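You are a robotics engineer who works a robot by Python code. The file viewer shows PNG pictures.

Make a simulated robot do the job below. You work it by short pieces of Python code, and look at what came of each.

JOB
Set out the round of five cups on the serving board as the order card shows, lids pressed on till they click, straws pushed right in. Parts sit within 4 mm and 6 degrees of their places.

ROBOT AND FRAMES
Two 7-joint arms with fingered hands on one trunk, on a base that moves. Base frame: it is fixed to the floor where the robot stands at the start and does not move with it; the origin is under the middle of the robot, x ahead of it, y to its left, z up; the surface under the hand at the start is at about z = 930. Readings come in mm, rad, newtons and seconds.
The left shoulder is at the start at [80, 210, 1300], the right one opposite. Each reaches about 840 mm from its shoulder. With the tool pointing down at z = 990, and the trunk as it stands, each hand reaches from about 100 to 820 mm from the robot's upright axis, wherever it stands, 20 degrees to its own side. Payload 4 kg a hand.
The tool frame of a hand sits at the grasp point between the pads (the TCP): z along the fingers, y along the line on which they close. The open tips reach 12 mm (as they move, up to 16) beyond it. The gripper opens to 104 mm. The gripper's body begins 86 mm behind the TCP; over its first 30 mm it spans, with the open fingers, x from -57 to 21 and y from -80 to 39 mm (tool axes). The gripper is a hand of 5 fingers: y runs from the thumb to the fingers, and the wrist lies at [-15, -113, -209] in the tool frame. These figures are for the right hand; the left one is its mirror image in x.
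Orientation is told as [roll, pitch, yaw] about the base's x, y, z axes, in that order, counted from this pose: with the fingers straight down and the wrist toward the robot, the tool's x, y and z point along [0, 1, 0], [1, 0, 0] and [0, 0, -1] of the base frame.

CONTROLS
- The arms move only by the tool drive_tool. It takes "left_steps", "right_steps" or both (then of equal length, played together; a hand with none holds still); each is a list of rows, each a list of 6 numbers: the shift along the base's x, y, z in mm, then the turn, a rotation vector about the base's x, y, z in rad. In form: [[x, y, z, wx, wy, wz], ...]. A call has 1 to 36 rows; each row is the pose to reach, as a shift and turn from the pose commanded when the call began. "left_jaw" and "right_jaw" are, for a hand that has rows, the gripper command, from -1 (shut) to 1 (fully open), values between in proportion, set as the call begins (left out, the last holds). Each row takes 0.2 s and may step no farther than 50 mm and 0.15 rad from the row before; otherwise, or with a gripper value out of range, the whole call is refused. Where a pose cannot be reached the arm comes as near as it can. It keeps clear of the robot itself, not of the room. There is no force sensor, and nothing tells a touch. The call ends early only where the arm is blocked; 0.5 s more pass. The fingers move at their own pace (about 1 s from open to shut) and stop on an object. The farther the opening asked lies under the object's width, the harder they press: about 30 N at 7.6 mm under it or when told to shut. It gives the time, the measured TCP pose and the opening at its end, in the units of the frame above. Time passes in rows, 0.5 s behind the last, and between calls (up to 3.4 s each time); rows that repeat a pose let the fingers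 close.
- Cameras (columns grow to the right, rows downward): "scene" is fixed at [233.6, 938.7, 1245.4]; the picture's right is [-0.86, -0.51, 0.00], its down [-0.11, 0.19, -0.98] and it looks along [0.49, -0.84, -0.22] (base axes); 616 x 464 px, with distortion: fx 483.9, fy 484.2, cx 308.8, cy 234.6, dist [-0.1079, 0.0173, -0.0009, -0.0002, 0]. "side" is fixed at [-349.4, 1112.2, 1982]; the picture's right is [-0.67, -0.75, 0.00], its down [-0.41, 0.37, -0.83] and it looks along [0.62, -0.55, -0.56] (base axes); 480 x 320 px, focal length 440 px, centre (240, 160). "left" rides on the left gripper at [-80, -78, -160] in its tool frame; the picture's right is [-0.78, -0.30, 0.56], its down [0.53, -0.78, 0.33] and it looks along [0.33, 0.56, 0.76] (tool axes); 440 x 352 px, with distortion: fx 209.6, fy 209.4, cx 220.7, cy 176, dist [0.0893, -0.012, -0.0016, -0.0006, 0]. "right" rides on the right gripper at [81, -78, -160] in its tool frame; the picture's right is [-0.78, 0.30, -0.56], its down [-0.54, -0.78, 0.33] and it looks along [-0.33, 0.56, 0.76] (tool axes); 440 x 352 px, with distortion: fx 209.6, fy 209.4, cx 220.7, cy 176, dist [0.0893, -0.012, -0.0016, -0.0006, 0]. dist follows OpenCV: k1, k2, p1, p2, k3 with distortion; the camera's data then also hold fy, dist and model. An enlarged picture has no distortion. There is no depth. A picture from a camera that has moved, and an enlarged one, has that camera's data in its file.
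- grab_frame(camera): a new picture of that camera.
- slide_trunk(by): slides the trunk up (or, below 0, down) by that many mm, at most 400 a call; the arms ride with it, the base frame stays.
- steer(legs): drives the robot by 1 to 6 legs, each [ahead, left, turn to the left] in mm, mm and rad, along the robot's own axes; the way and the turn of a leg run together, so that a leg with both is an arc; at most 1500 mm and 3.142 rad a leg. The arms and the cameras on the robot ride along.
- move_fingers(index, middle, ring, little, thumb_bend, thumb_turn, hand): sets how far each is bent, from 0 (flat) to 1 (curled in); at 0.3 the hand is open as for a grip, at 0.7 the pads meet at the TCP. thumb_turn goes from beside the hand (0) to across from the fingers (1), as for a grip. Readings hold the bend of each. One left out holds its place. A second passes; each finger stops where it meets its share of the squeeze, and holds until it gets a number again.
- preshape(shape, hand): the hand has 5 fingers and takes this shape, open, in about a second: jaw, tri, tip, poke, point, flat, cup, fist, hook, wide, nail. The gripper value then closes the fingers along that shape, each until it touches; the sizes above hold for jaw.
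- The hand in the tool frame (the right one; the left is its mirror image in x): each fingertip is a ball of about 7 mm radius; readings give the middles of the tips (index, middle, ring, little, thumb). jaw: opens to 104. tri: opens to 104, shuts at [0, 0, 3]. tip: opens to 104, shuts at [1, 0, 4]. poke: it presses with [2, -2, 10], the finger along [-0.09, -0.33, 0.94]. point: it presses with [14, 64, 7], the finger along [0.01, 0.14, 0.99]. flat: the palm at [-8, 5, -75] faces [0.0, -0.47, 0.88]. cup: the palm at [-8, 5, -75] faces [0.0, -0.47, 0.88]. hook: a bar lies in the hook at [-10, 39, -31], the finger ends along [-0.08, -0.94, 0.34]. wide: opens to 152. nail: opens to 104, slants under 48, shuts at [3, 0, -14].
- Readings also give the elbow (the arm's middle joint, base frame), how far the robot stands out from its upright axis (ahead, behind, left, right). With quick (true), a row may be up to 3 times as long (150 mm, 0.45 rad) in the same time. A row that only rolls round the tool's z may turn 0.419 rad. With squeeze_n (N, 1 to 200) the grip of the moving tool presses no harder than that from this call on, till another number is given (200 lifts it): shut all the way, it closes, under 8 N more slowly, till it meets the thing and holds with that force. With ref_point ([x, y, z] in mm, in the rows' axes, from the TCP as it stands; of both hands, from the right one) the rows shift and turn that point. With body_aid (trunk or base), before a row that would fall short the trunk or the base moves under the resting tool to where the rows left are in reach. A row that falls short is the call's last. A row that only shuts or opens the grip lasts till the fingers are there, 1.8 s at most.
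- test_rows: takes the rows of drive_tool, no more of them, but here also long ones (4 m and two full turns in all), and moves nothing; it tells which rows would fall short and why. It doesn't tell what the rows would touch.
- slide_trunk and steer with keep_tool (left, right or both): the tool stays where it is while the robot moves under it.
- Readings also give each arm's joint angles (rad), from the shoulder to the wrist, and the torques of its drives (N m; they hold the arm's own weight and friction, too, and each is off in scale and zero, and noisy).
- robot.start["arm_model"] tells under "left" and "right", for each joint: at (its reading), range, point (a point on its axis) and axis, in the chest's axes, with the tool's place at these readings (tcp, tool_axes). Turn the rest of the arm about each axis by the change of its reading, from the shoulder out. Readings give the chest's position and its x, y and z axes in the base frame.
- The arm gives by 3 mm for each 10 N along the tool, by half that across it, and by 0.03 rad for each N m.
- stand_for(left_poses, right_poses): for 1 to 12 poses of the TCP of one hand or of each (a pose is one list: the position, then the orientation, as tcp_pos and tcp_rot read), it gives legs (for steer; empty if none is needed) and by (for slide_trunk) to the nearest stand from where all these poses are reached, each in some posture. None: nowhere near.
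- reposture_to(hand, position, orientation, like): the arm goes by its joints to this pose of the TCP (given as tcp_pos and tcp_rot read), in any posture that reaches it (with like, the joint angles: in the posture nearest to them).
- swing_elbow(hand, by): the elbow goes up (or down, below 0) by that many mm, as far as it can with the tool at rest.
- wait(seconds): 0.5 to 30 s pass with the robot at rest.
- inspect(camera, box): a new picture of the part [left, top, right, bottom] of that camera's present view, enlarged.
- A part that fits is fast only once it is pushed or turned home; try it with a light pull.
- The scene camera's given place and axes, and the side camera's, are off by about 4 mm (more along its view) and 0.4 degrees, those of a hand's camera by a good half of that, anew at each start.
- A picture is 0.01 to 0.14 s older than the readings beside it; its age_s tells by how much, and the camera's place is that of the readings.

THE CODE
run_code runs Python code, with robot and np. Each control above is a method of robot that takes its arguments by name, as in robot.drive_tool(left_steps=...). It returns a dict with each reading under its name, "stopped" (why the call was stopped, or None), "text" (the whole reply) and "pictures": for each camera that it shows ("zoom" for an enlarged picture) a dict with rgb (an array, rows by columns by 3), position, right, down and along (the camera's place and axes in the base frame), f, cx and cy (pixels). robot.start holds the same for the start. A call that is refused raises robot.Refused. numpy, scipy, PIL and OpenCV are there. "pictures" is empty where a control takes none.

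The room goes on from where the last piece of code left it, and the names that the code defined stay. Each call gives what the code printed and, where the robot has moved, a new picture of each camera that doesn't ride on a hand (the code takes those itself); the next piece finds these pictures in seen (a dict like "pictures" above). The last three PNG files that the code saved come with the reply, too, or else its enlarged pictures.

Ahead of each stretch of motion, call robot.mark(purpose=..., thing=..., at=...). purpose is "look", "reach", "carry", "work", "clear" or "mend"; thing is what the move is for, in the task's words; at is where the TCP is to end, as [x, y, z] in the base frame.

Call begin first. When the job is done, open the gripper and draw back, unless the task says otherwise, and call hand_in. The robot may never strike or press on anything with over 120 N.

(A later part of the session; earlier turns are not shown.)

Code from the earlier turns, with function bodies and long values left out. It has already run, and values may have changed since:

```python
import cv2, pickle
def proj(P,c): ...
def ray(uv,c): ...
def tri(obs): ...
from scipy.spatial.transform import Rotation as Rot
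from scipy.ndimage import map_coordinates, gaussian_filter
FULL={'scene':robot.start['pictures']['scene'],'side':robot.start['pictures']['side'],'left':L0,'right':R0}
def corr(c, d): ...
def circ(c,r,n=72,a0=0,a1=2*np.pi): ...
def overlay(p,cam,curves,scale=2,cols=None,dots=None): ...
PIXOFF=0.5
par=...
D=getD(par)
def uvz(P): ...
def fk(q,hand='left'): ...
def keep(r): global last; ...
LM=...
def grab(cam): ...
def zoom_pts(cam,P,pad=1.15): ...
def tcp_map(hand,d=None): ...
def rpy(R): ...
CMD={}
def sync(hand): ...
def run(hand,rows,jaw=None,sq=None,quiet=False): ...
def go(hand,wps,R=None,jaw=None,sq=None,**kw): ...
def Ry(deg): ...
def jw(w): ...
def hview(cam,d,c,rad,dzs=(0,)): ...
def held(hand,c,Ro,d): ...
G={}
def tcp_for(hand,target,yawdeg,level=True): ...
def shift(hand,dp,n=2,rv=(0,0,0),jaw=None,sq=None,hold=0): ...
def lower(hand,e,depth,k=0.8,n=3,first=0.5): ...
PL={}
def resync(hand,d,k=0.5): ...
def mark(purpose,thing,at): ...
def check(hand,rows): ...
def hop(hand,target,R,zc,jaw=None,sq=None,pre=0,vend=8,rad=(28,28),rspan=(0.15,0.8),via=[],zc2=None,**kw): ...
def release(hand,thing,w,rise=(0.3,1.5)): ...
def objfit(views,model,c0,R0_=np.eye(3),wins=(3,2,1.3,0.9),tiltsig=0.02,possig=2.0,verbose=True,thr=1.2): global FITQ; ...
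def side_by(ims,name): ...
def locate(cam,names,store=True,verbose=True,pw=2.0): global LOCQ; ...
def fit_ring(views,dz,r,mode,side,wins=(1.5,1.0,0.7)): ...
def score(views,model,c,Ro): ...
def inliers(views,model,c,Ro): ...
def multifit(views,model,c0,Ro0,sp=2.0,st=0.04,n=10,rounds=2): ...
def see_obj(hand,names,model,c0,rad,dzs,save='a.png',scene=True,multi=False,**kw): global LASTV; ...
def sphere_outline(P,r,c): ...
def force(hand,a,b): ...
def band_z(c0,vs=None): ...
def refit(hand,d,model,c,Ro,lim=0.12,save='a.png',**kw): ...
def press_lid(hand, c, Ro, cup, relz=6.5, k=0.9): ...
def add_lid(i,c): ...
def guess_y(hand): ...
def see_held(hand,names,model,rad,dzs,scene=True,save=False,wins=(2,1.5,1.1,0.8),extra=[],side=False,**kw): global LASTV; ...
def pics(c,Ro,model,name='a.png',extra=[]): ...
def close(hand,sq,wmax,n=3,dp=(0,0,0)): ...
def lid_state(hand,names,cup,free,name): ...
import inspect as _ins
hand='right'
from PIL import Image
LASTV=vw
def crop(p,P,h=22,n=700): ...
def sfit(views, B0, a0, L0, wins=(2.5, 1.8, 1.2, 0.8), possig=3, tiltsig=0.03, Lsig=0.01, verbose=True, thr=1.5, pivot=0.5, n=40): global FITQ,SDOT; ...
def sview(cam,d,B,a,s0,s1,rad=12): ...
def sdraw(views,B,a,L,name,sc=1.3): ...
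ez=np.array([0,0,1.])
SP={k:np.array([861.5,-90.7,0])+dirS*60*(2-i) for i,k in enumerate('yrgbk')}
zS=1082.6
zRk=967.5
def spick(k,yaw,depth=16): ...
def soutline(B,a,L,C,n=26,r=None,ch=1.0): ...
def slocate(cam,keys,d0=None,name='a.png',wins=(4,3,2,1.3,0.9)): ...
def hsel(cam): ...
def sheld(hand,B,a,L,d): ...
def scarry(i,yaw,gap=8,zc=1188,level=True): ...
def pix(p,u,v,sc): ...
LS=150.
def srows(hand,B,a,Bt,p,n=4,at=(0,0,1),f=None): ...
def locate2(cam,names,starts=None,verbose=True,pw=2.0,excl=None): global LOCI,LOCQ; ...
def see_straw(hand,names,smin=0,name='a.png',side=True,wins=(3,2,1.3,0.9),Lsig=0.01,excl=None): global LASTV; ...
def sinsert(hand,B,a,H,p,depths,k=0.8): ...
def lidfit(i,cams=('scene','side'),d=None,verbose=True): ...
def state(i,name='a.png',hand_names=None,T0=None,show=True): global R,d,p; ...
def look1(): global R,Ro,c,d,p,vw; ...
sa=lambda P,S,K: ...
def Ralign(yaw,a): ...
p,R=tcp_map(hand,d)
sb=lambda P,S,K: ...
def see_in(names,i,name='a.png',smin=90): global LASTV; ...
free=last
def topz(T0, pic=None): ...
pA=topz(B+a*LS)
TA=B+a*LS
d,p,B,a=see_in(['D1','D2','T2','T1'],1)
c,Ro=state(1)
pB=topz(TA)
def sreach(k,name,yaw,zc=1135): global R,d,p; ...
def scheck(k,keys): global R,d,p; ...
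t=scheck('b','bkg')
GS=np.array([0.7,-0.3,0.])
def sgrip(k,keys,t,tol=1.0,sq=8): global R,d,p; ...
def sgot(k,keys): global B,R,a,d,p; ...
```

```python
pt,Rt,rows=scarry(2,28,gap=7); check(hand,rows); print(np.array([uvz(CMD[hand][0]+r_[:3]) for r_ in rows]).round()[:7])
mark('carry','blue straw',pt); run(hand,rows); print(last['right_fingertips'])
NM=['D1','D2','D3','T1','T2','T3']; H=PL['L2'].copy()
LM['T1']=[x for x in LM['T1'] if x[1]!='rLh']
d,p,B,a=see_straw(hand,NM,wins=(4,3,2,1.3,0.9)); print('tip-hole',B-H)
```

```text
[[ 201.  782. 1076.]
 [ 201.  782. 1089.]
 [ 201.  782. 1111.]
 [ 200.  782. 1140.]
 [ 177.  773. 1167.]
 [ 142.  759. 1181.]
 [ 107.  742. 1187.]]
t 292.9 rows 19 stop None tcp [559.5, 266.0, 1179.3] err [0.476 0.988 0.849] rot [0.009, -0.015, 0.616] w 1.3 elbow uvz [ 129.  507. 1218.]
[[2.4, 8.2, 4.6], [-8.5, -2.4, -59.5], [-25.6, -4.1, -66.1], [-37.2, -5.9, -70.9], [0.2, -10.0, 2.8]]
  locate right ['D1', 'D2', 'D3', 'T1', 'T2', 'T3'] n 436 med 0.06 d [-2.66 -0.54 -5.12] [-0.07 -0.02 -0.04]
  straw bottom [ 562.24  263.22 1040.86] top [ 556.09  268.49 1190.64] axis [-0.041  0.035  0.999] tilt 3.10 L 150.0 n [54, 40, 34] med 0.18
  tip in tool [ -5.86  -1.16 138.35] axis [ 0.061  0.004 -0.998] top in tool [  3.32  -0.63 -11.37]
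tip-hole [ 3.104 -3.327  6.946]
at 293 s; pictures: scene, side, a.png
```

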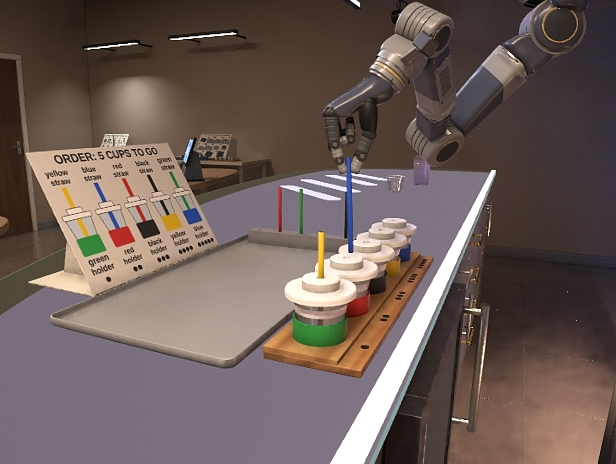

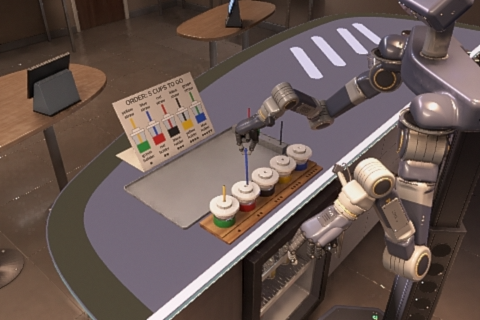

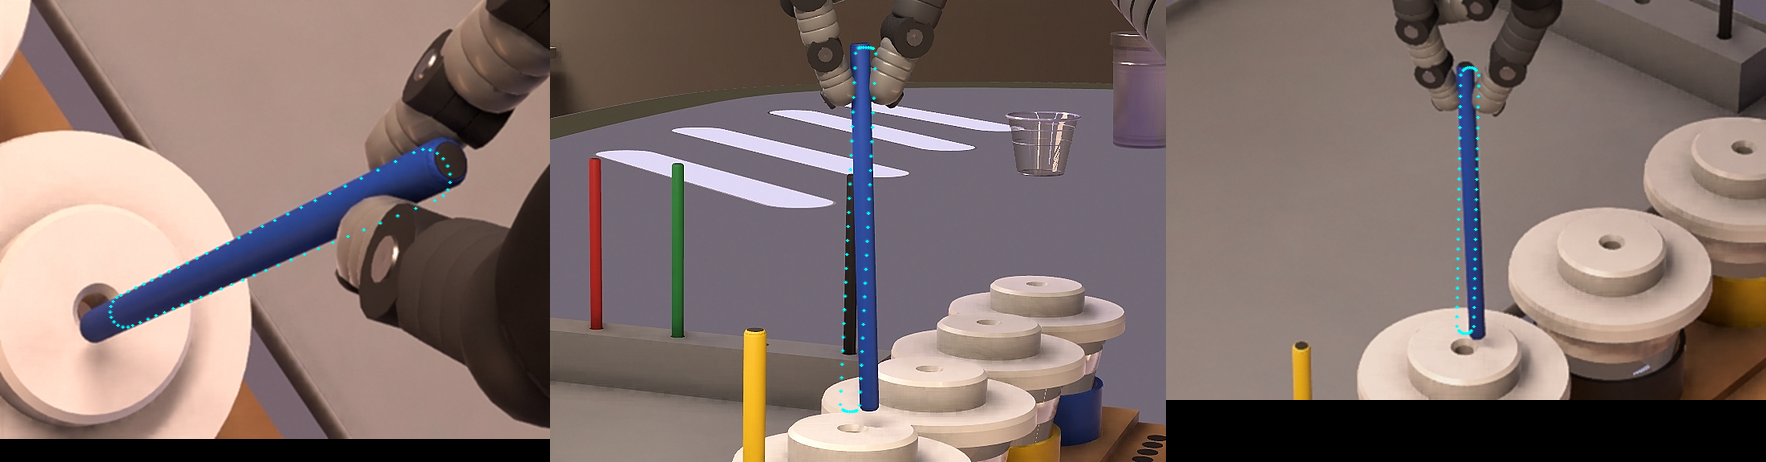

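```python
def colmask(rgb,k):
    f=rgb.astype(float); r_,g_,b_=f[...,0],f[...,1],f[...,2]; s=f.sum(-1)+30
    if k=='b': m=(b_-r_)/s>0.14
    elif k=='r': m=(r_-np.maximum(g_,b_))/s>0.22
    elif k=='g': m=(g_-np.maximum(r_,b_))/s>0.04
    elif k=='y': m=(np.minimum(r_,g_)-b_)/s>0.15
    else: m=f.max(-1)<72
    return cv2.GaussianBlur(m.astype(np.float32),(0,0),1.0)
def coarse(pics_,k,piv,a0,sg,smin,rng=0.2):
    ms=[colmask(q['rgb'],k) for q in pics_]; S=np.linspace(smin+3,sg-45,14); best=(-1,None)
    cen=np.zeros(2)
    for st,rg in ((0.01,rng),(0.002,0.012)):
        g=np.arange(-rg,rg+1e-9,st); X,Y=np.meshgrid(g+cen[0],g+cen[1]); A=a0+np.stack([X.ravel(),Y.ravel(),0*X.ravel()],1); A/=np.linalg.norm(A,axis=1)[:,None]
        P=piv+A[:,None,:]*(S-sg)[None,:,None]; sc=0
        for q,m in zip(pics_,ms):
            e1=np.cross(a0,piv-q['position']); e1/=np.linalg.norm(e1)
            for off,w in ((0,1),(-2.8,1),(2.8,1),(-5.5,-0.7),(5.5,-0.7)):
                uv=proj((P+off*e1).reshape(-1,3),q); sc=sc+w*map_coordinates(m,[uv[:,1]-PIXOFF,uv[:,0]-PIXOFF],order=1).reshape(len(A),-1).mean(1)
        j=np.argmax(sc); cen=np.array([X.ravel()[j],Y.ravel()[j]])
    print('  coarse',A[j].round(3),'score %.2f of %d'%(sc[j],3*len(ms))); return A[j]
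def see_straw(hand,k,names,smin=0,name='a.png',excl=None):
    global LASTV
    d=locate2(hand,names,excl=excl); p,R=tcp_map(hand,d); a0=R@G[hand][1]; a0/=np.linalg.norm(a0)
    piv=p+R@np.array([1.2,0.6,3.5]); sg=-(G[hand][0]-[1.2,0.6,3.5])@G[hand][1]; B0=piv-a0*sg
    grab('scene'); grab('side'); lo=max(smin-6,-8)
    a1=coarse([sview(hand,d,B0,a0,lo,155,28),sview('scene',D['scene'],B0,a0,lo,155,28),sview('side',D['side'],B0,a0,lo,155,28)],k,piv,a0,sg,smin); B0=piv-a1*sg
    m=lambda S,K,top:(S>=smin)&(S<top)&((K!=1)|(smin<=0))
    vw=[(sview(hand,d,B0,a1,lo,155,12),lambda P,S,K:m(S,K,sg-42)|(K==2)|(S>sg+9)),(sview('scene',D['scene'],B0,a1,lo,155,10),lambda P,S,K:m(S,K,sg-12)|(K==2)),(sview('side',D['side'],B0,a1,lo,155,10),lambda P,S,K:m(S,K,sg-16)|(K==2))]
    LASTV=vw; B,a,L=sfit(vw,B0,a1,LS,wins=(2,1.5,1.1,0.8),pivot=0.7); sheld(hand,B,a,L,d)
    if name: sdraw(vw,B,a,L,name,1.25)
    return d,p,B,a
G[hand]=(np.array([-0.39,-0.99,137.55]),np.array([0.011,0.014,-1.]))
d,p,B,a=see_straw(hand,'b',NM); print('tip-hole',B-H)
```

```text
locate right ['D1', 'D2', 'D3', 'T1', 'T2', 'T3'] n 436 med 0.06 d [-2.65 -0.55 -5.1 ] [-0.07 -0.03 -0.04]
  coarse [0.043 0.024 0.999] score 8.53 of 9
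  straw bottom [ 552.82  264.06 1042.6 ] top [ 558.82  268.72 1192.41] axis [0.04  0.031 0.999] tilt 2.91 L 150.0 n [64, 78, 76] med 0.11
  tip in tool [  0.29  -8.34 136.53] axis [ 0.011  0.067 -0.998] top in tool [  1.94   1.75 -13.12]
tip-hole [-6.318 -2.485  8.692]
at 293 s; pictures: a.png
```

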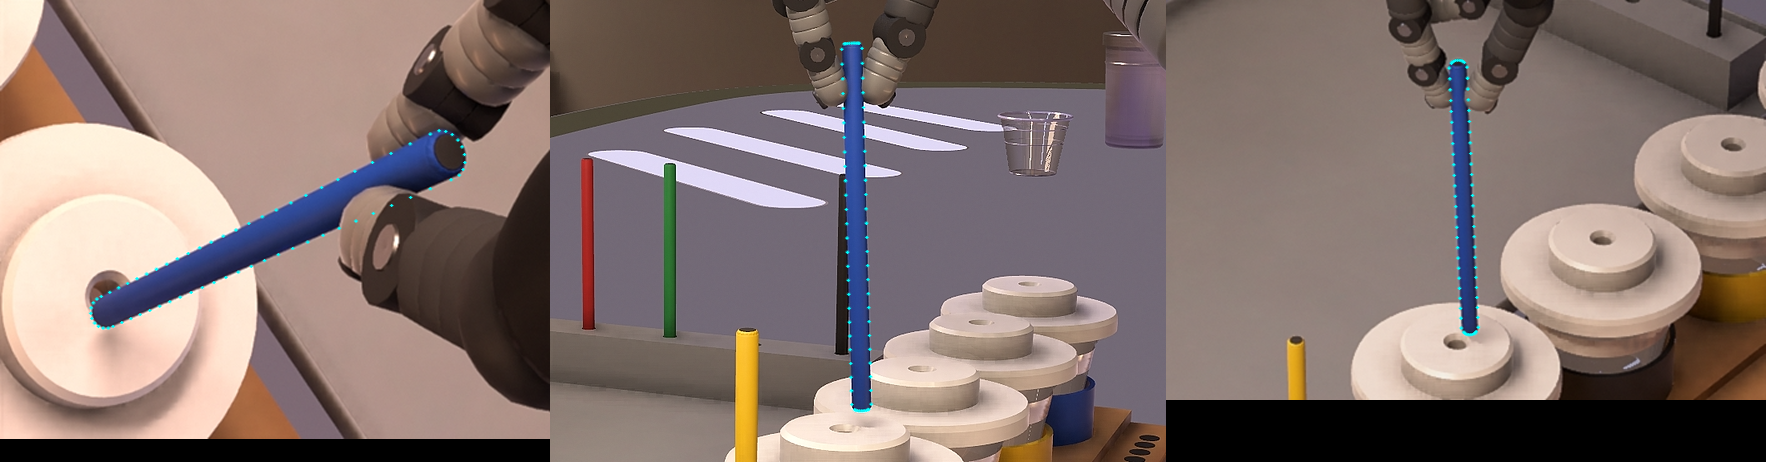

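```python
resync(hand,d)
rows=srows(hand,B,a,H+[0,0,4.5],p,2); print(np.array(rows).round(2)); run(hand,rows)
d,p,B,a=see_straw(hand,'b',NM); print('tip-hole',B-H)
```

```text
map tcp [ 558.63  266.34 1179.24] rpy deg [ 0.51 -0.95 35.3 ] off cmd [-0.39  1.33  0.79] [-0.05 -0.2  -0.11]
[[ 0.42 -0.88 -1.99  0.02 -0.02  0.  ]
 [ 0.84 -1.77 -4.06  0.03 -0.04  0.  ]]
t 293.6 rows 2 stop None tcp [561.4, 263.3, 1175.3] err [ 1.732 -0.611  0.518] rot [0.012, -0.063, 0.617] w 1.3 elbow uvz [ 138.  496. 1209.]
  locate right ['D1', 'D2', 'D3', 'T1', 'T2', 'T3'] n 421 med 0.06 d [-1.84 -1.54 -5.94] [-0.09  0.08 -0.05]
  coarse [ 0.007 -0.004  1.   ] score 8.48 of 9
  straw bottom [ 558.76  264.72 1037.51] top [ 559.61  265.18 1187.5 ] axis [0.006 0.003 1.   ] tilt 0.37 L 150.0 n [62, 76, 74] med 0.10
  tip in tool [  0.26  -8.46 136.51] axis [ 0.011  0.068 -0.998] top in tool [  1.95   1.78 -13.13]
tip-hole [-0.373 -1.825  3.598]
at 294 s; pictures: scene, side, a.png
```

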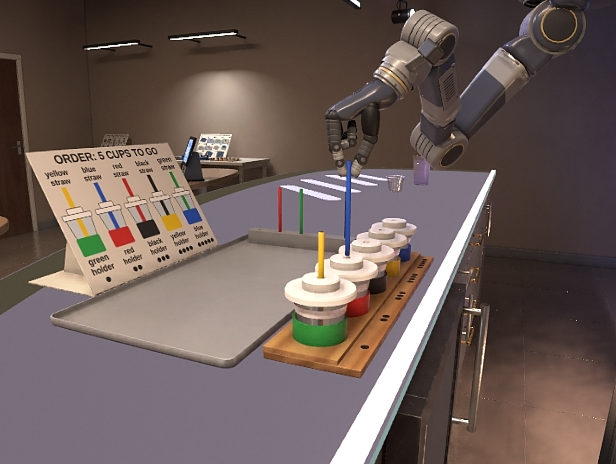

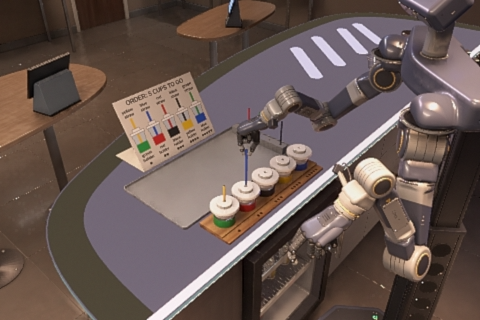

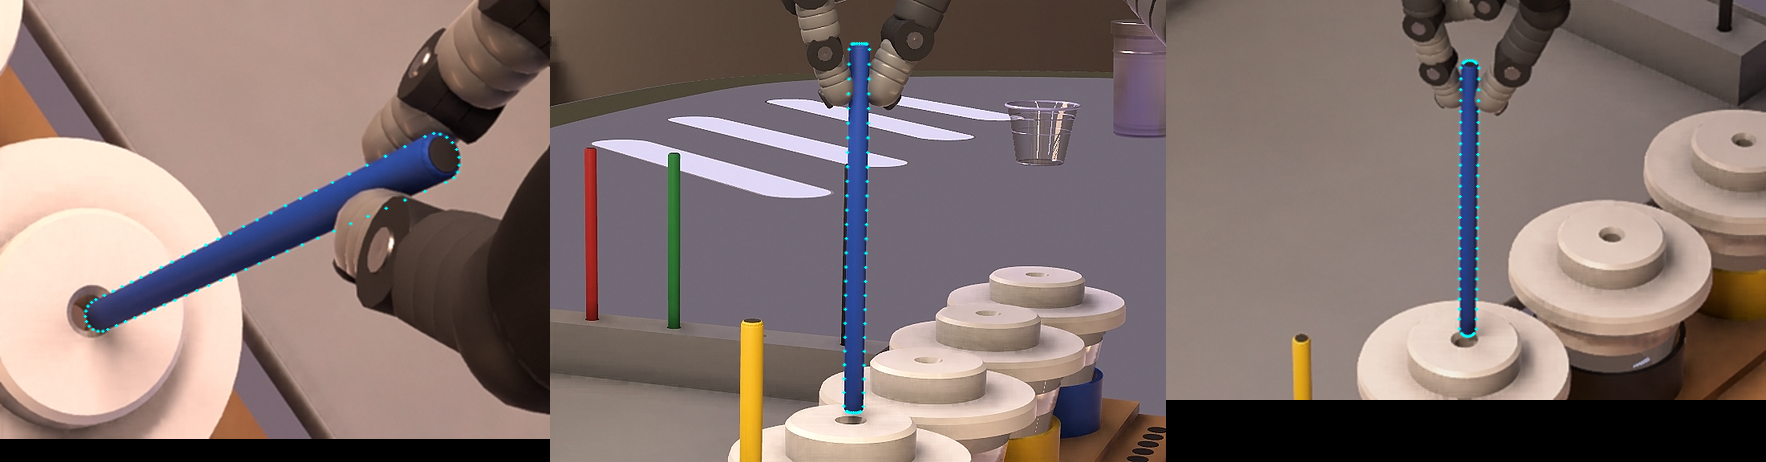

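```python
def sput(k,name,i,NM):
    global d,p,B,a,free,c,Ro
    H=PL[f'L{i}']; free=last; g0=G[hand][0].copy(); h=B[2]-H[2]
    rows=sinsert(hand,B,a,H,p,[z for z in (-5,-2.5,0,3,8,15) if z>-h+0.3])
    mark('work',name,CMD[hand][0]+[0,0,-(h+85)]); run(hand,rows)
    d,p,B,a=see_straw(hand,k,NM,smin=19,excl=f'T{i}',name='b.png'); print('tip-hole',B-H,force(hand,free,last))
    assert B[2]-H[2]<-11 and abs(G[hand][0][2]-g0[2])<1.5
    h=H[2]-B[2]; r0=np.array(srows(hand,B,a,np.r_[H[:2],B[2]],p,1)[0])*0.7; r0[2]=0
    rows=[[float(q) for q in r0*f+[0,0,-(z-h),0,0,0]] for f,z in zip((.4,.8,1,1,1,1,1,1,1),(22,33,47,61,72,80,85,88,89.5))]
    run(hand,rows); print(last['right_fingertips'],force(hand,free,last))
    d,p,B,a=see_in(NM,i); c,Ro=state(i); print('at lid',B+a*85-c)
sput('b','blue straw',2,NM)
```

```text
t 295.1 rows 5 stop None tcp [560.8, 264.5, 1154.9] err [ 1.609 -0.448 -1.283] rot [0.011, -0.069, 0.616] w 2.0 elbow uvz [ 141.  485. 1201.]
  locate right ['D1', 'D2', 'D3', 'T1', 'T2', 'T3'] n 330 med 0.06 d [-1.21 -0.29 -4.96] [-0.06  0.05  0.03]
  coarse [ 0.013 -0.007  1.   ] score 8.44 of 9
  straw bottom [ 557.22  265.47 1017.88] top [ 558.52  267.03 1167.87] axis [0.009 0.01  1.   ] tilt 0.78 L 150.0 n [47, 61, 59] med 0.08
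  tip in tool [  0.78 -10.31 135.99] axis [ 0.014  0.084 -0.996] top in tool [  2.83   2.3  -13.46]
tip-hole [ -1.911  -1.074 -16.025] [-1.2  0.3  1. ]
t 297.2 rows 9 stop None tcp [561.8, 265.2, 1085.4] err [2.096 0.496 2.692] rot [0.01, -0.082, 0.618] w 0.9 elbow uvz [ 165.  454. 1175.]
[[2.4, 8.2, 4.6], [-8.5, -2.4, -59.5], [-25.6, -4.1, -66.1], [-37.2, -5.9, -70.9], [0.6, -9.9, 2.9]] [-4.9 -0.6 -3.9]
  locate right ['D1', 'D2', 'T1', 'T2', 'T3'] n 314 med 0.07 d [-1.75 -0.72 -5.75] [-0.15  0.05 -0.09]
  straw bottom [559.13 266.62 948.93] top [ 559.69  266.89 1098.93] axis [0.004 0.002 1.   ] tilt 0.24 L 150.0 n [19, 37, 33] med 0.07
  tip in tool [  0.86 -10.75 134.99] axis [ 0.011  0.087 -0.996] top in tool [  2.46   2.29 -14.43]
  lid 2 off [-0.24 -0.12 -0.03] axis [0.001 0.    1.   ] q 0.06
at lid [0.547 0.345 0.054]
at 297 s; pictures: scene, side, b.png, a.png
```

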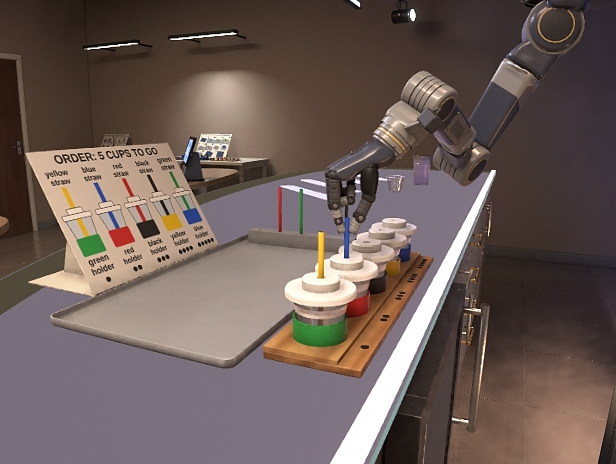

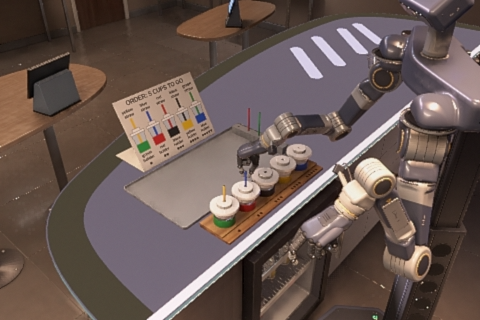

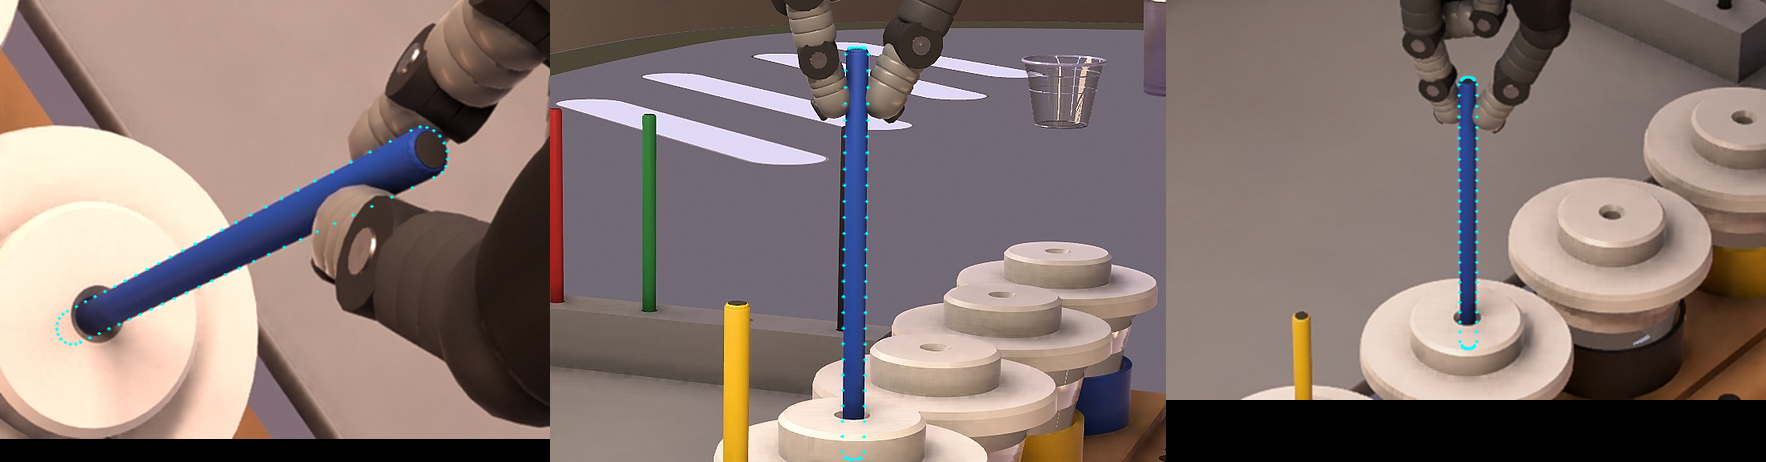

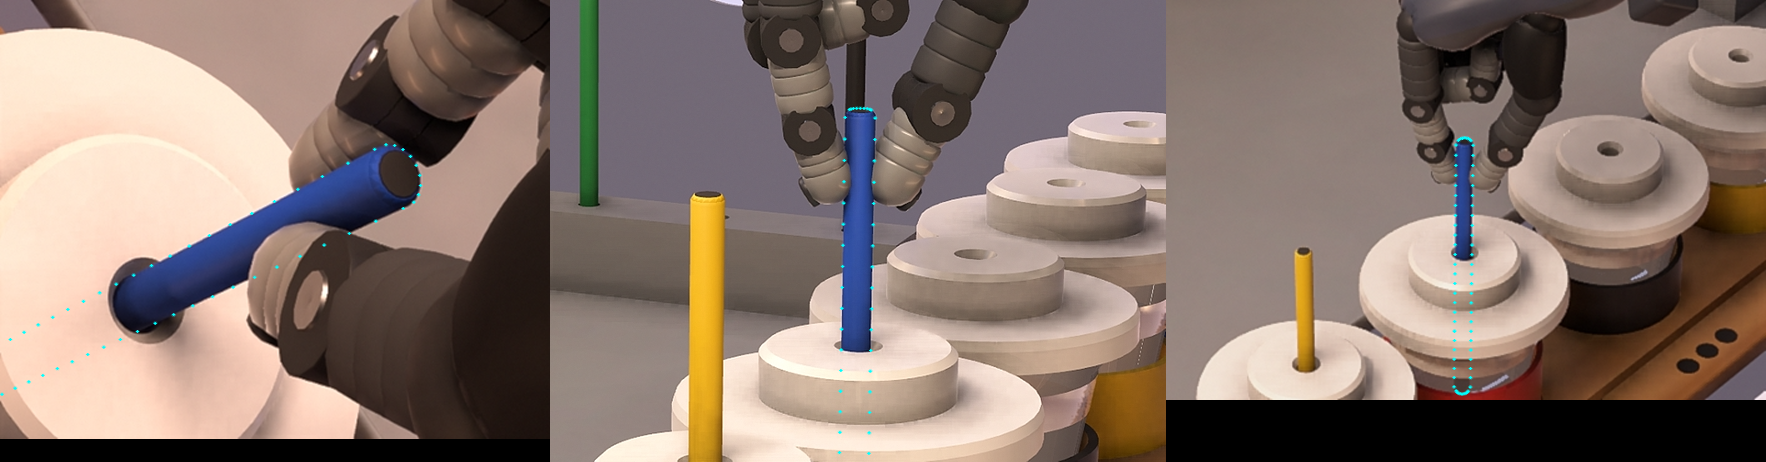

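```python
PL['S2']=(B.copy(),a.copy()); PL['L2']=c.copy(); add_lid(2,c); LM['T2']=[x for x in LM['T2'] if x[1]!='rLh']
AX=np.array([0.011,0.075,-1.]); AX/=np.linalg.norm(AX); GS=np.array([0.8,-0.2,3.5])
def spick(k,yaw,depth=13):
    R=Ry(yaw); R=Rot.from_rotvec(np.cross(R@AX,ez)).as_matrix()@R
    return np.r_[SP[k][:2],zS-depth-3.5]-R@GS,R
def scheck(k,keys):
    global d,p,R
    d=slocate(hand,keys,D[hand]+np.r_[-0.8,-0.3,-0.3,0,0,0]); p,R=tcp_map(hand,d); t=R.T@(np.r_[SP[k][:2],zS]-p); ax=R.T@ez; q=t+ax*(3.5-t[2])/ax[2]
    print('tcp',p,'straw top in tool',t.round(2),'at pinch',q.round(2))
    grab('scene'); vs=hview('scene',D['scene'],p,45,(30,-20)); tips=np.array(last['right_fingertips'])[[0,4]]
    side_by([overlay(vs,None,[sphere_outline(p+R@w,7.5,vs) for w in tips]+[soutline(np.r_[SP[k][:2],1000],ez,zS-1000,vs['position'])[0]],1.3)],'b.png'); return q
release(hand,'blue straw',26,rise=(3,4,11,24,40))
sreach('r','red straw',5); t=scheck('r','rg')
```

```text
t 302.9 rows 19 stop None tcp [922.1, -85.2, 1068.9] err [ 1.021 -1.708 -0.696] rot [0.01, -0.072, 0.21] w 22.6 elbow uvz [ 283.  485. 1226.]
[[1.4, 20.5, 5.3], [-8.4, -4.5, -46.8], [-24.7, -7.1, -54.9], [-36.3, -7.8, -62.1], [0.6, -19.9, 3.2]]
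  slocate n 156 med 0.09 d [-0.6  -0.77 -4.74] [-0.09  0.03 -0.05]
tcp [ 922.547  -84.998 1067.361] straw top in tool [  2.77   0.05 -15.25] at pinch [ 2.58 -1.32  3.5 ]
at 303 s; pictures: scene, side, a.png, b.png
```

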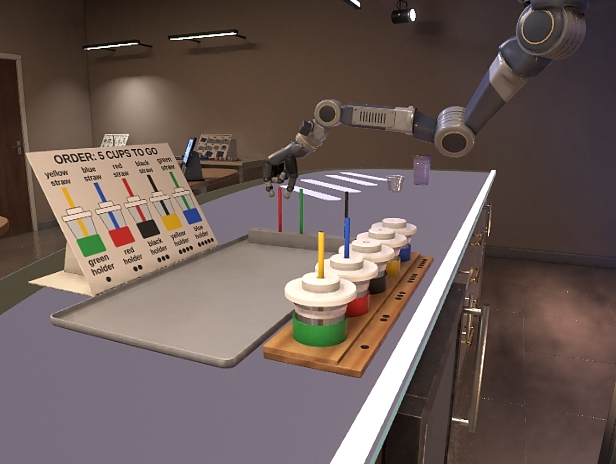

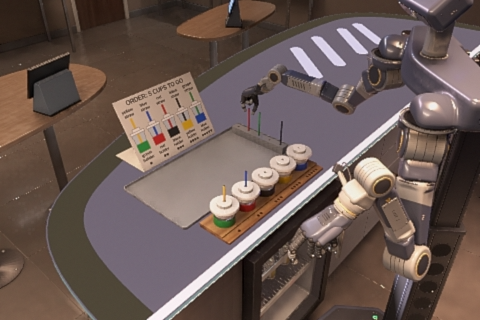

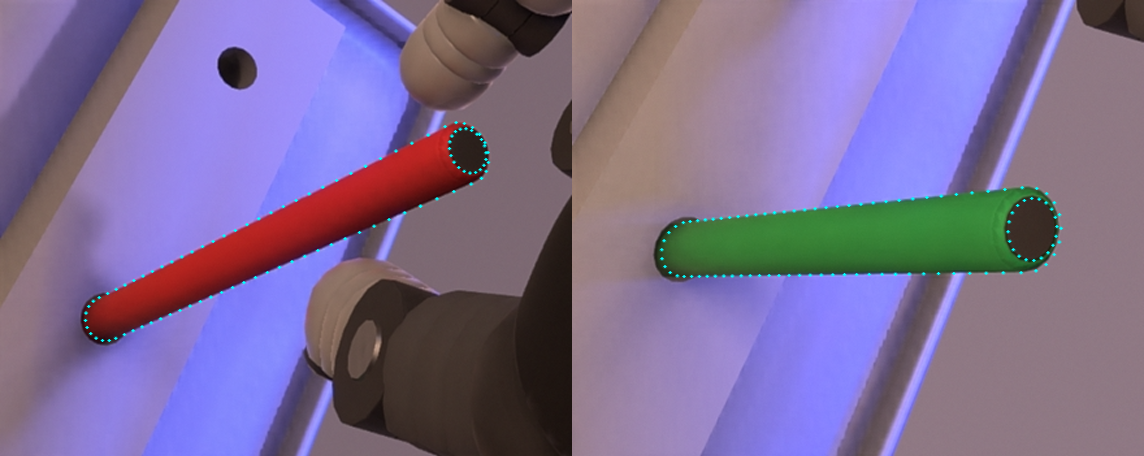

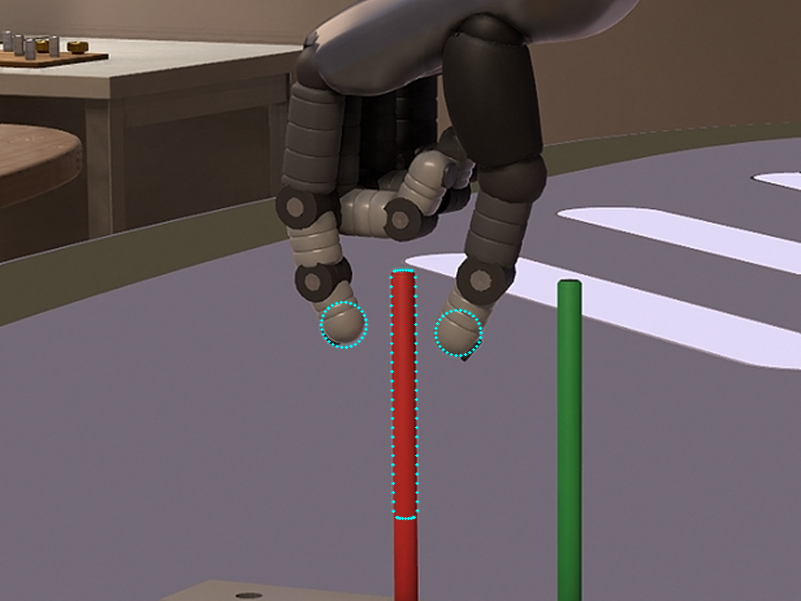

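```python
def sgrip(k,keys,t,sq=8):
    e=(t-GS)*[1,1,0]; assert abs(e[0])<2.3
    r=close(hand,sq,7,n=3,dp=0.9*(R@e)*[1,1,0])
sgrip('r','rg',t); sgot('r','g')
```

```text
t 304.7 rows 3 stop None tcp [920.6, -82.0, 1068.0] err [ 0.839  0.133 -1.596] rot [0.01, -0.072, 0.21] w 0.2 elbow uvz [ 283.  483. 1229.]
  tips [[1.3, 6.9, 5.1], [-8.8, -4.4, -55.7], [-24.6, -6.0, -62.3], [-36.3, -7.4, -67.6], [0.5, -11.2, 2.9]]
  slocate n 71 med 0.02 d [-0.23 -0.88 -4.4 ] [-0.09  0.03 -0.05]
  straw bottom [919.89 -82.27 968.17] top [ 920.07  -79.77 1083.24] axis [0.002 0.022 1.   ] tilt 1.25 L 115.1 n [75, 99] med 0.08
  tip in tool [ -2.05 -11.22 134.86] axis [ 0.03   0.08  -0.996] top in tool [  2.4    0.78 -14.59]
  map tcp [ 920.84  -81.93 1068.61] rpy deg [ 0.5  -4.24 12.1 ] off cmd [ 1.08  0.2  -0.99] [-0.13  0.02 -0.29]
at 305 s; pictures: scene, side, a.png
```

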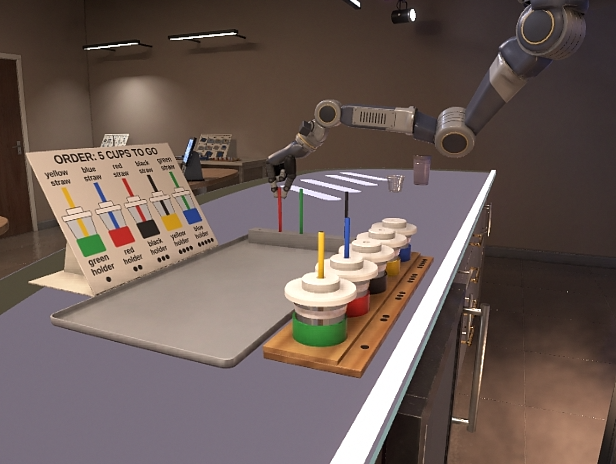

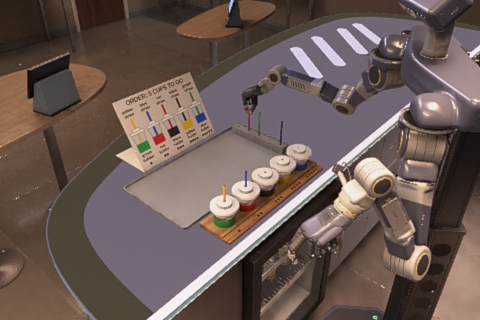

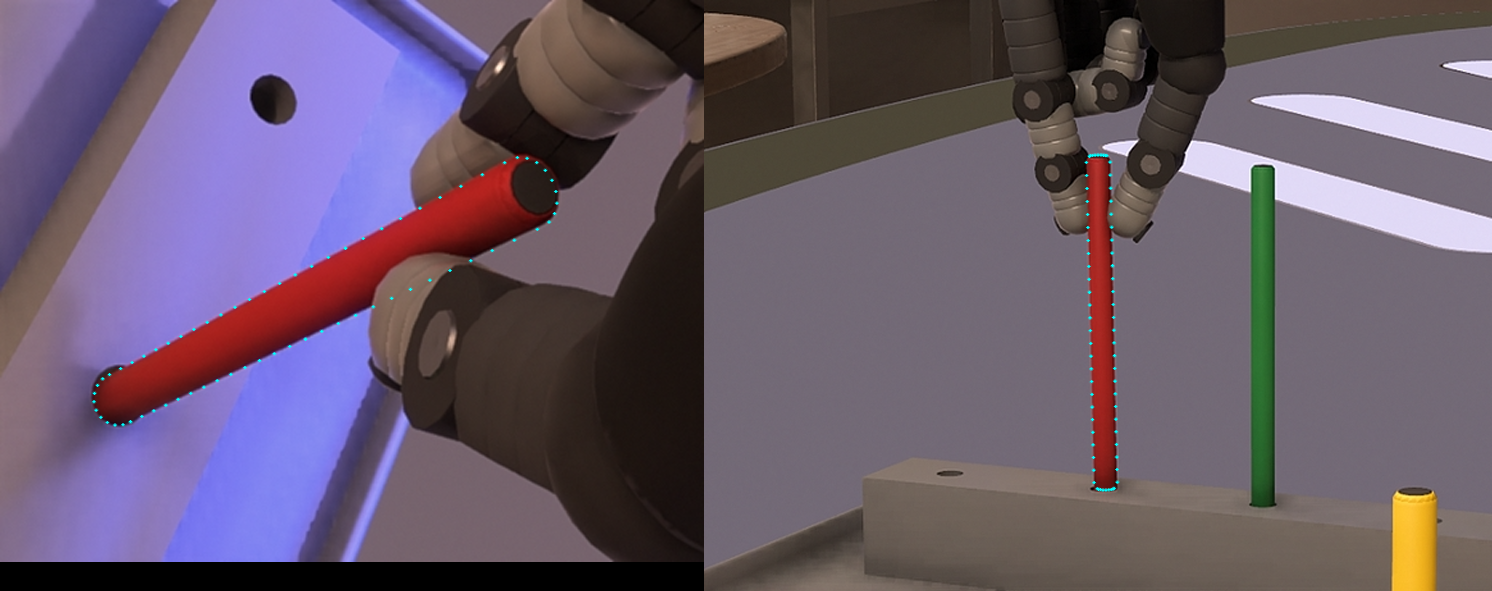

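```python
GS=np.array([1.4,-0.4,3.5])
pt,Rt,rows=scarry(3,24,gap=6); check(hand,rows); print(np.array([uvz(CMD[hand][0]+r_[:3]) for r_ in rows]).round()[:7])
mark('carry','red straw',pt); run(hand,rows); print(last['right_fingertips'])
NM=['D2','D3','D4','T2','T3','T4']; H=PL['L3'].copy()
d,p,B,a=see_straw(hand,'r',NM); print('tip-hole',B-H)
```

```text
[[ 200.  902. 1075.]
 [ 200.  902. 1089.]
 [ 200.  902. 1113.]
 [ 197.  901. 1145.]
 [ 169.  890. 1170.]
 [ 136.  870. 1184.]
 [ 107.  840. 1188.]]
t 309.3 rows 18 stop None tcp [574.4, 152.7, 1175.5] err [-0.731 -0.18   0.353] rot [0.029, -0.08, 0.545] w 0.2 elbow uvz [ 224.  446. 1180.]
[[1.4, 2.7, 3.3], [-8.8, -1.8, -58.0], [-23.9, -5.1, -64.8], [-37.0, -5.6, -69.6], [0.5, -8.2, 1.4]]
  locate right ['D2', 'D3', 'D4', 'T2', 'T3', 'T4'] n 484 med 0.05 d [-1.43 -0.63 -5.35] [-0.05  0.14 -0.08]
  coarse [-0.158 -0.199  0.967] score 0.00 of 9
  straw bottom [ 592.64  180.56 1045.67] top [ 567.57  151.83 1190.74] axis [-0.167 -0.192  0.967] tilt 14.72 L 150.0 n [21, 13, 13] med 0.41
  tip in tool [ 10.6   21.19 132.62] axis [-0.048 -0.163 -0.986] top in tool [  3.44  -3.28 -15.2 ]
tip-hole [18.874 26.213 11.844]
at 309 s; pictures: scene, side, a.png
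```

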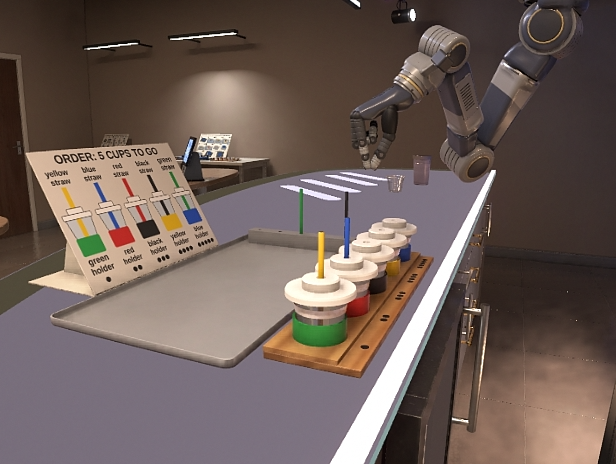

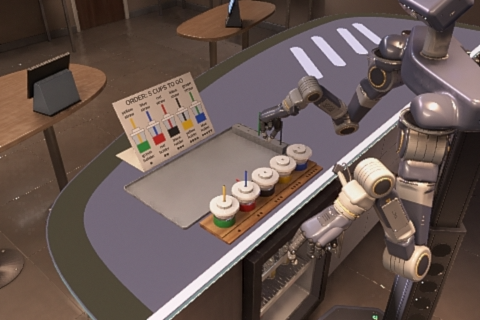

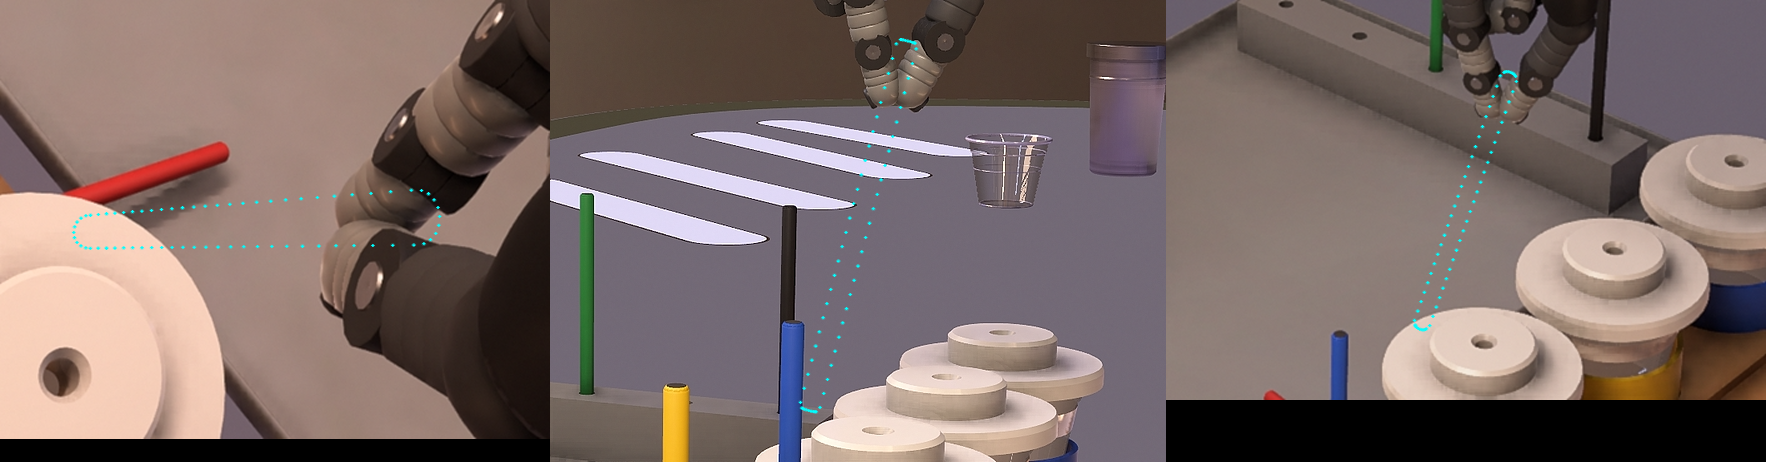

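```python
grab('right'); grab('side'); grab('scene')
Image.fromarray(FULL['right']['rgb']).resize((1100,880),Image.LANCZOS).save('a.png')
Pc=np.array([640,170,945.])
vh=hview(hand,d,Pc,100,(0,)); vd=hview('side',D['side'],Pc,100,(0,40)); vs=hview('scene',D['scene'],Pc,100,(0,40))
side_by([overlay(vh,None,[],1.9),overlay(vd,None,[],1.9)],'b.png'); side_by([overlay(vs,None,[],1.9)],'c.png')
for i in range(1,6): state(i)
```

```text
lid 1 off [ 0.06  0.04 -0.04] axis [-0.    -0.001  1.   ] q 0.06
  lid 2 off [-0.04 -0.05  0.06] axis [ 0. -0.  1.] q 0.06
  lid 3 off [0.01 0.01 0.08] axis [-0.  0.  1.] q 0.06
  lid 4 off [0.11 0.2  0.08] axis [0. 0. 1.] q 0.05
  lid 5 off [ 0.19 -0.19 -0.02] axis [-0.  0.  1.] q 0.06
at 309 s; pictures: a.png, b.png, c.png
```

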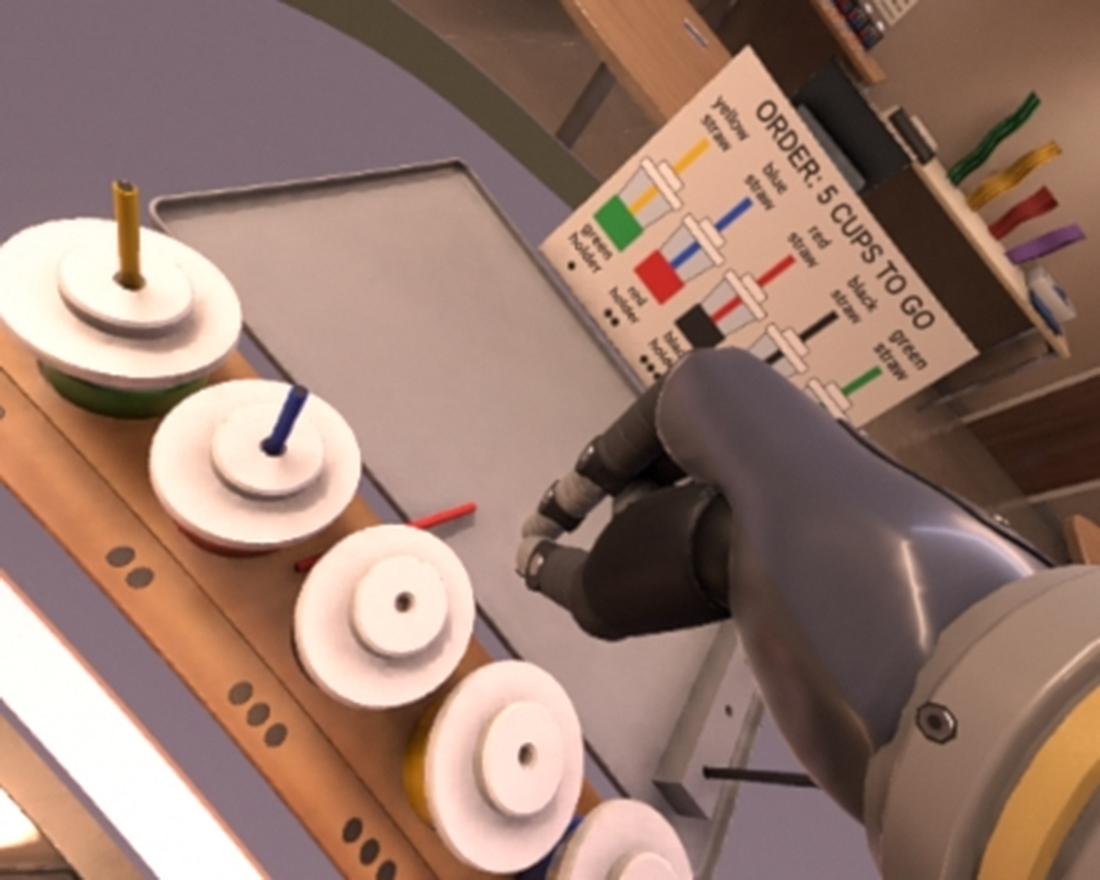

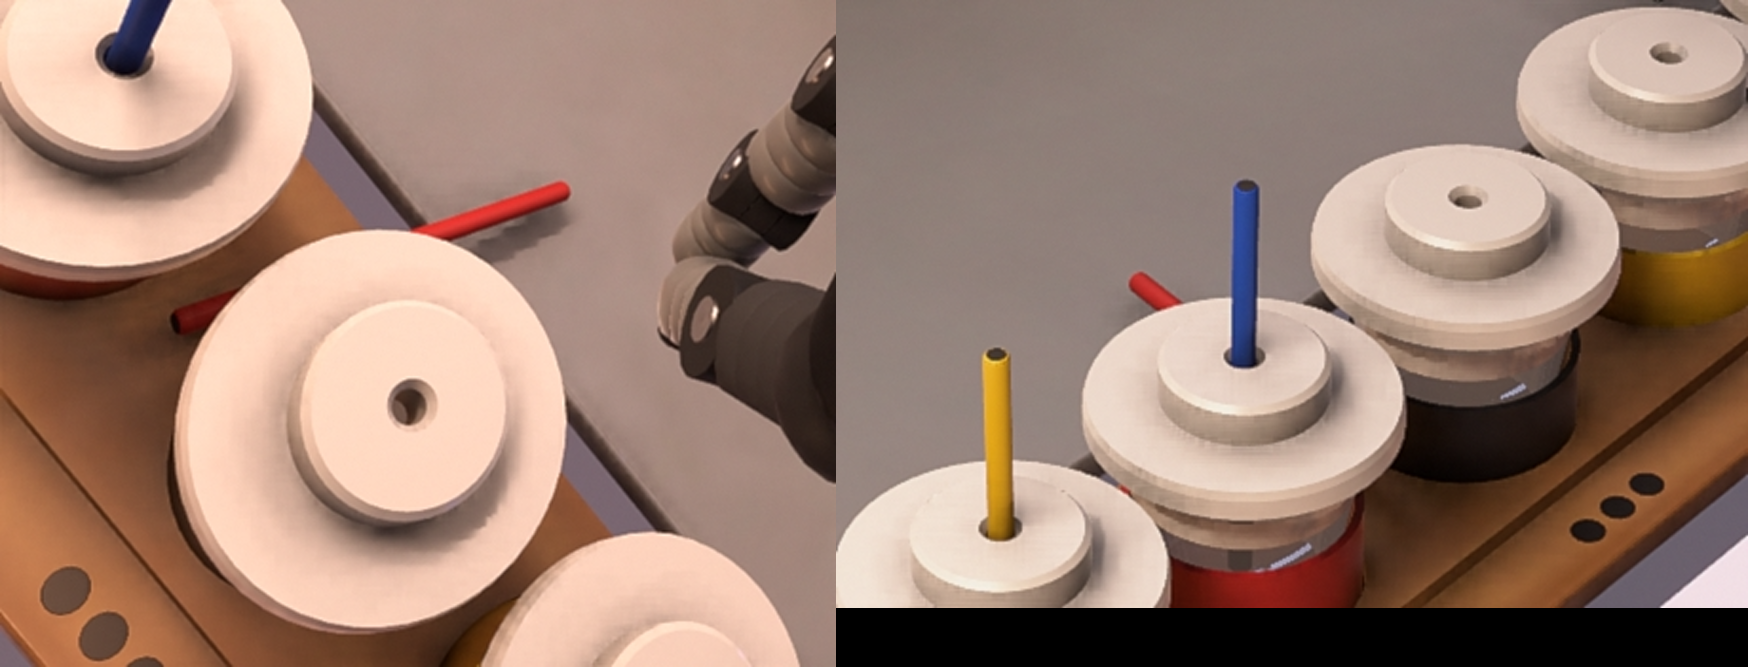

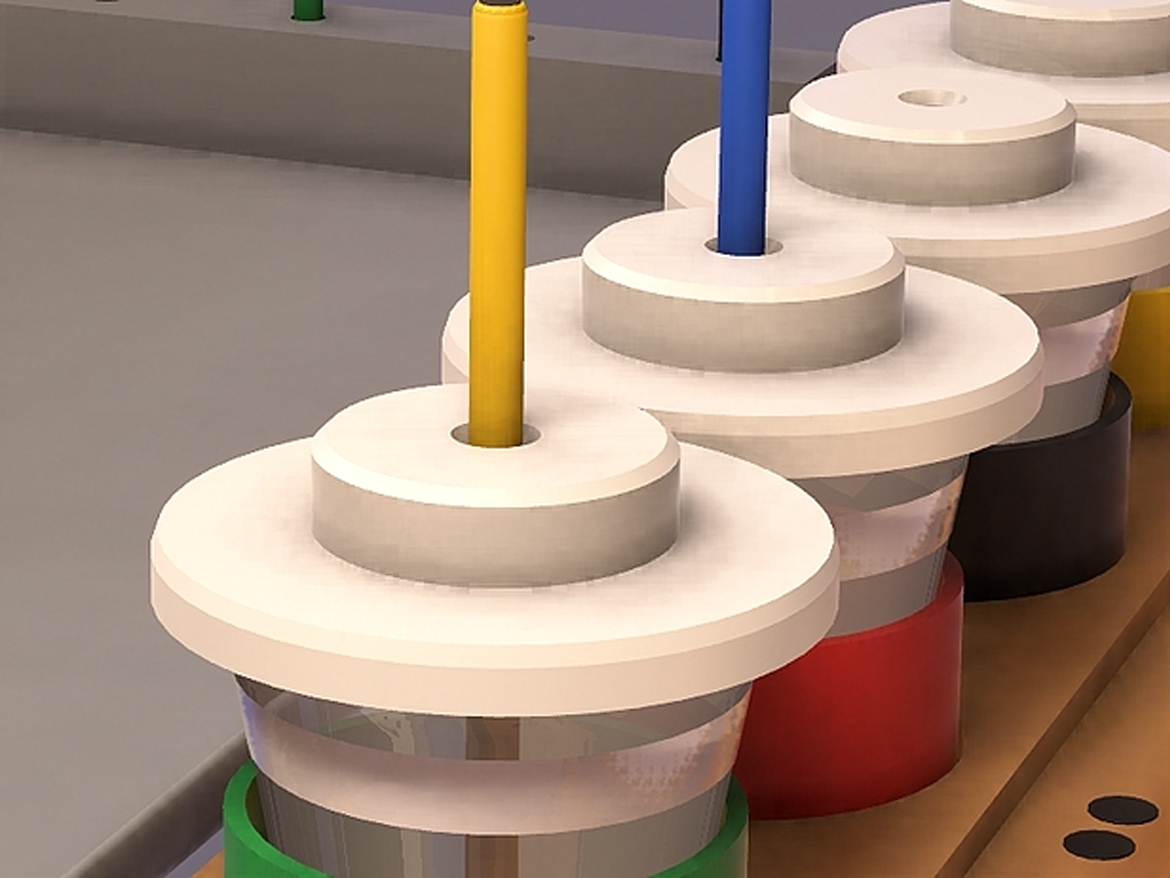

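```python
print({k:round(v,1) for k,v in par.items() if k[0] in 'zr'})
E1,e_=tri([(np.array([567,190])/1.9,vh),(np.array([1137-836,281])/1.9,vd)]); print('far end',E1,e_,uvz(E1))
rr=ray(np.array([175,323])/1.9,vh); ts=np.linspace(200,420,2201); Q=vh['position']+ts[:,None]*rr; dd=np.linalg.norm(Q-E1,axis=1)-150
for j in np.where(np.diff(np.sign(dd)))[0]: print('near end',Q[j],uvz(Q[j]))
for z in (950,952,954): E0=vh['position']+rr*(z-vh['position'][2])/rr[2]; print(z,uvz(E0),np.linalg.norm(E0-E1))
am=robot.start['arm_model']['right']; print(am['range']); print(last['right_joint angles']); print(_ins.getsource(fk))
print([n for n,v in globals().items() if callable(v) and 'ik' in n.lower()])
```

```text
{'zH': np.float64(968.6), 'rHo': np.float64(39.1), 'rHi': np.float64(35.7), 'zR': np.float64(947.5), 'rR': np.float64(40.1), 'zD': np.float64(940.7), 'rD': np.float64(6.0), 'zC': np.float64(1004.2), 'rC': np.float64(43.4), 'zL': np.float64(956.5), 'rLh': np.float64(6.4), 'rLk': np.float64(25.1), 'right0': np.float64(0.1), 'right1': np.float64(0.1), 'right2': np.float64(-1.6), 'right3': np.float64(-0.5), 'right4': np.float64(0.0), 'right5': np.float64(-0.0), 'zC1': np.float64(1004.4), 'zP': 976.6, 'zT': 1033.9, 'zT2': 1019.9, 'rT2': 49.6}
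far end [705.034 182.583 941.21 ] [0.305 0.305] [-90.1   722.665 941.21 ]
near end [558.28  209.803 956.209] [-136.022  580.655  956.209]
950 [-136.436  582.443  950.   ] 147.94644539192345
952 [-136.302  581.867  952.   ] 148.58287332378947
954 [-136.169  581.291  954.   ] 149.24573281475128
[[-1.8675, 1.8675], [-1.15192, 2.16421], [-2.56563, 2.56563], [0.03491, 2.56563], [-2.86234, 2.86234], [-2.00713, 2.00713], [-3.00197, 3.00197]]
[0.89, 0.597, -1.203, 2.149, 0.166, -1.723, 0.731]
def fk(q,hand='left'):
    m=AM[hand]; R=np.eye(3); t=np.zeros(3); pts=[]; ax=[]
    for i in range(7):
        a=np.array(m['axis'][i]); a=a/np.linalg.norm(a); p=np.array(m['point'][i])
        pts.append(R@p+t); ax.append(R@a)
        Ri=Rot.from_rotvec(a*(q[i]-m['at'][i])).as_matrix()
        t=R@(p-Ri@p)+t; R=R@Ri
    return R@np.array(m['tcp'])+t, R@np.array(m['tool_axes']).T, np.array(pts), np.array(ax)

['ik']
at 309 s; pictures: none, as the robot has not moved
```

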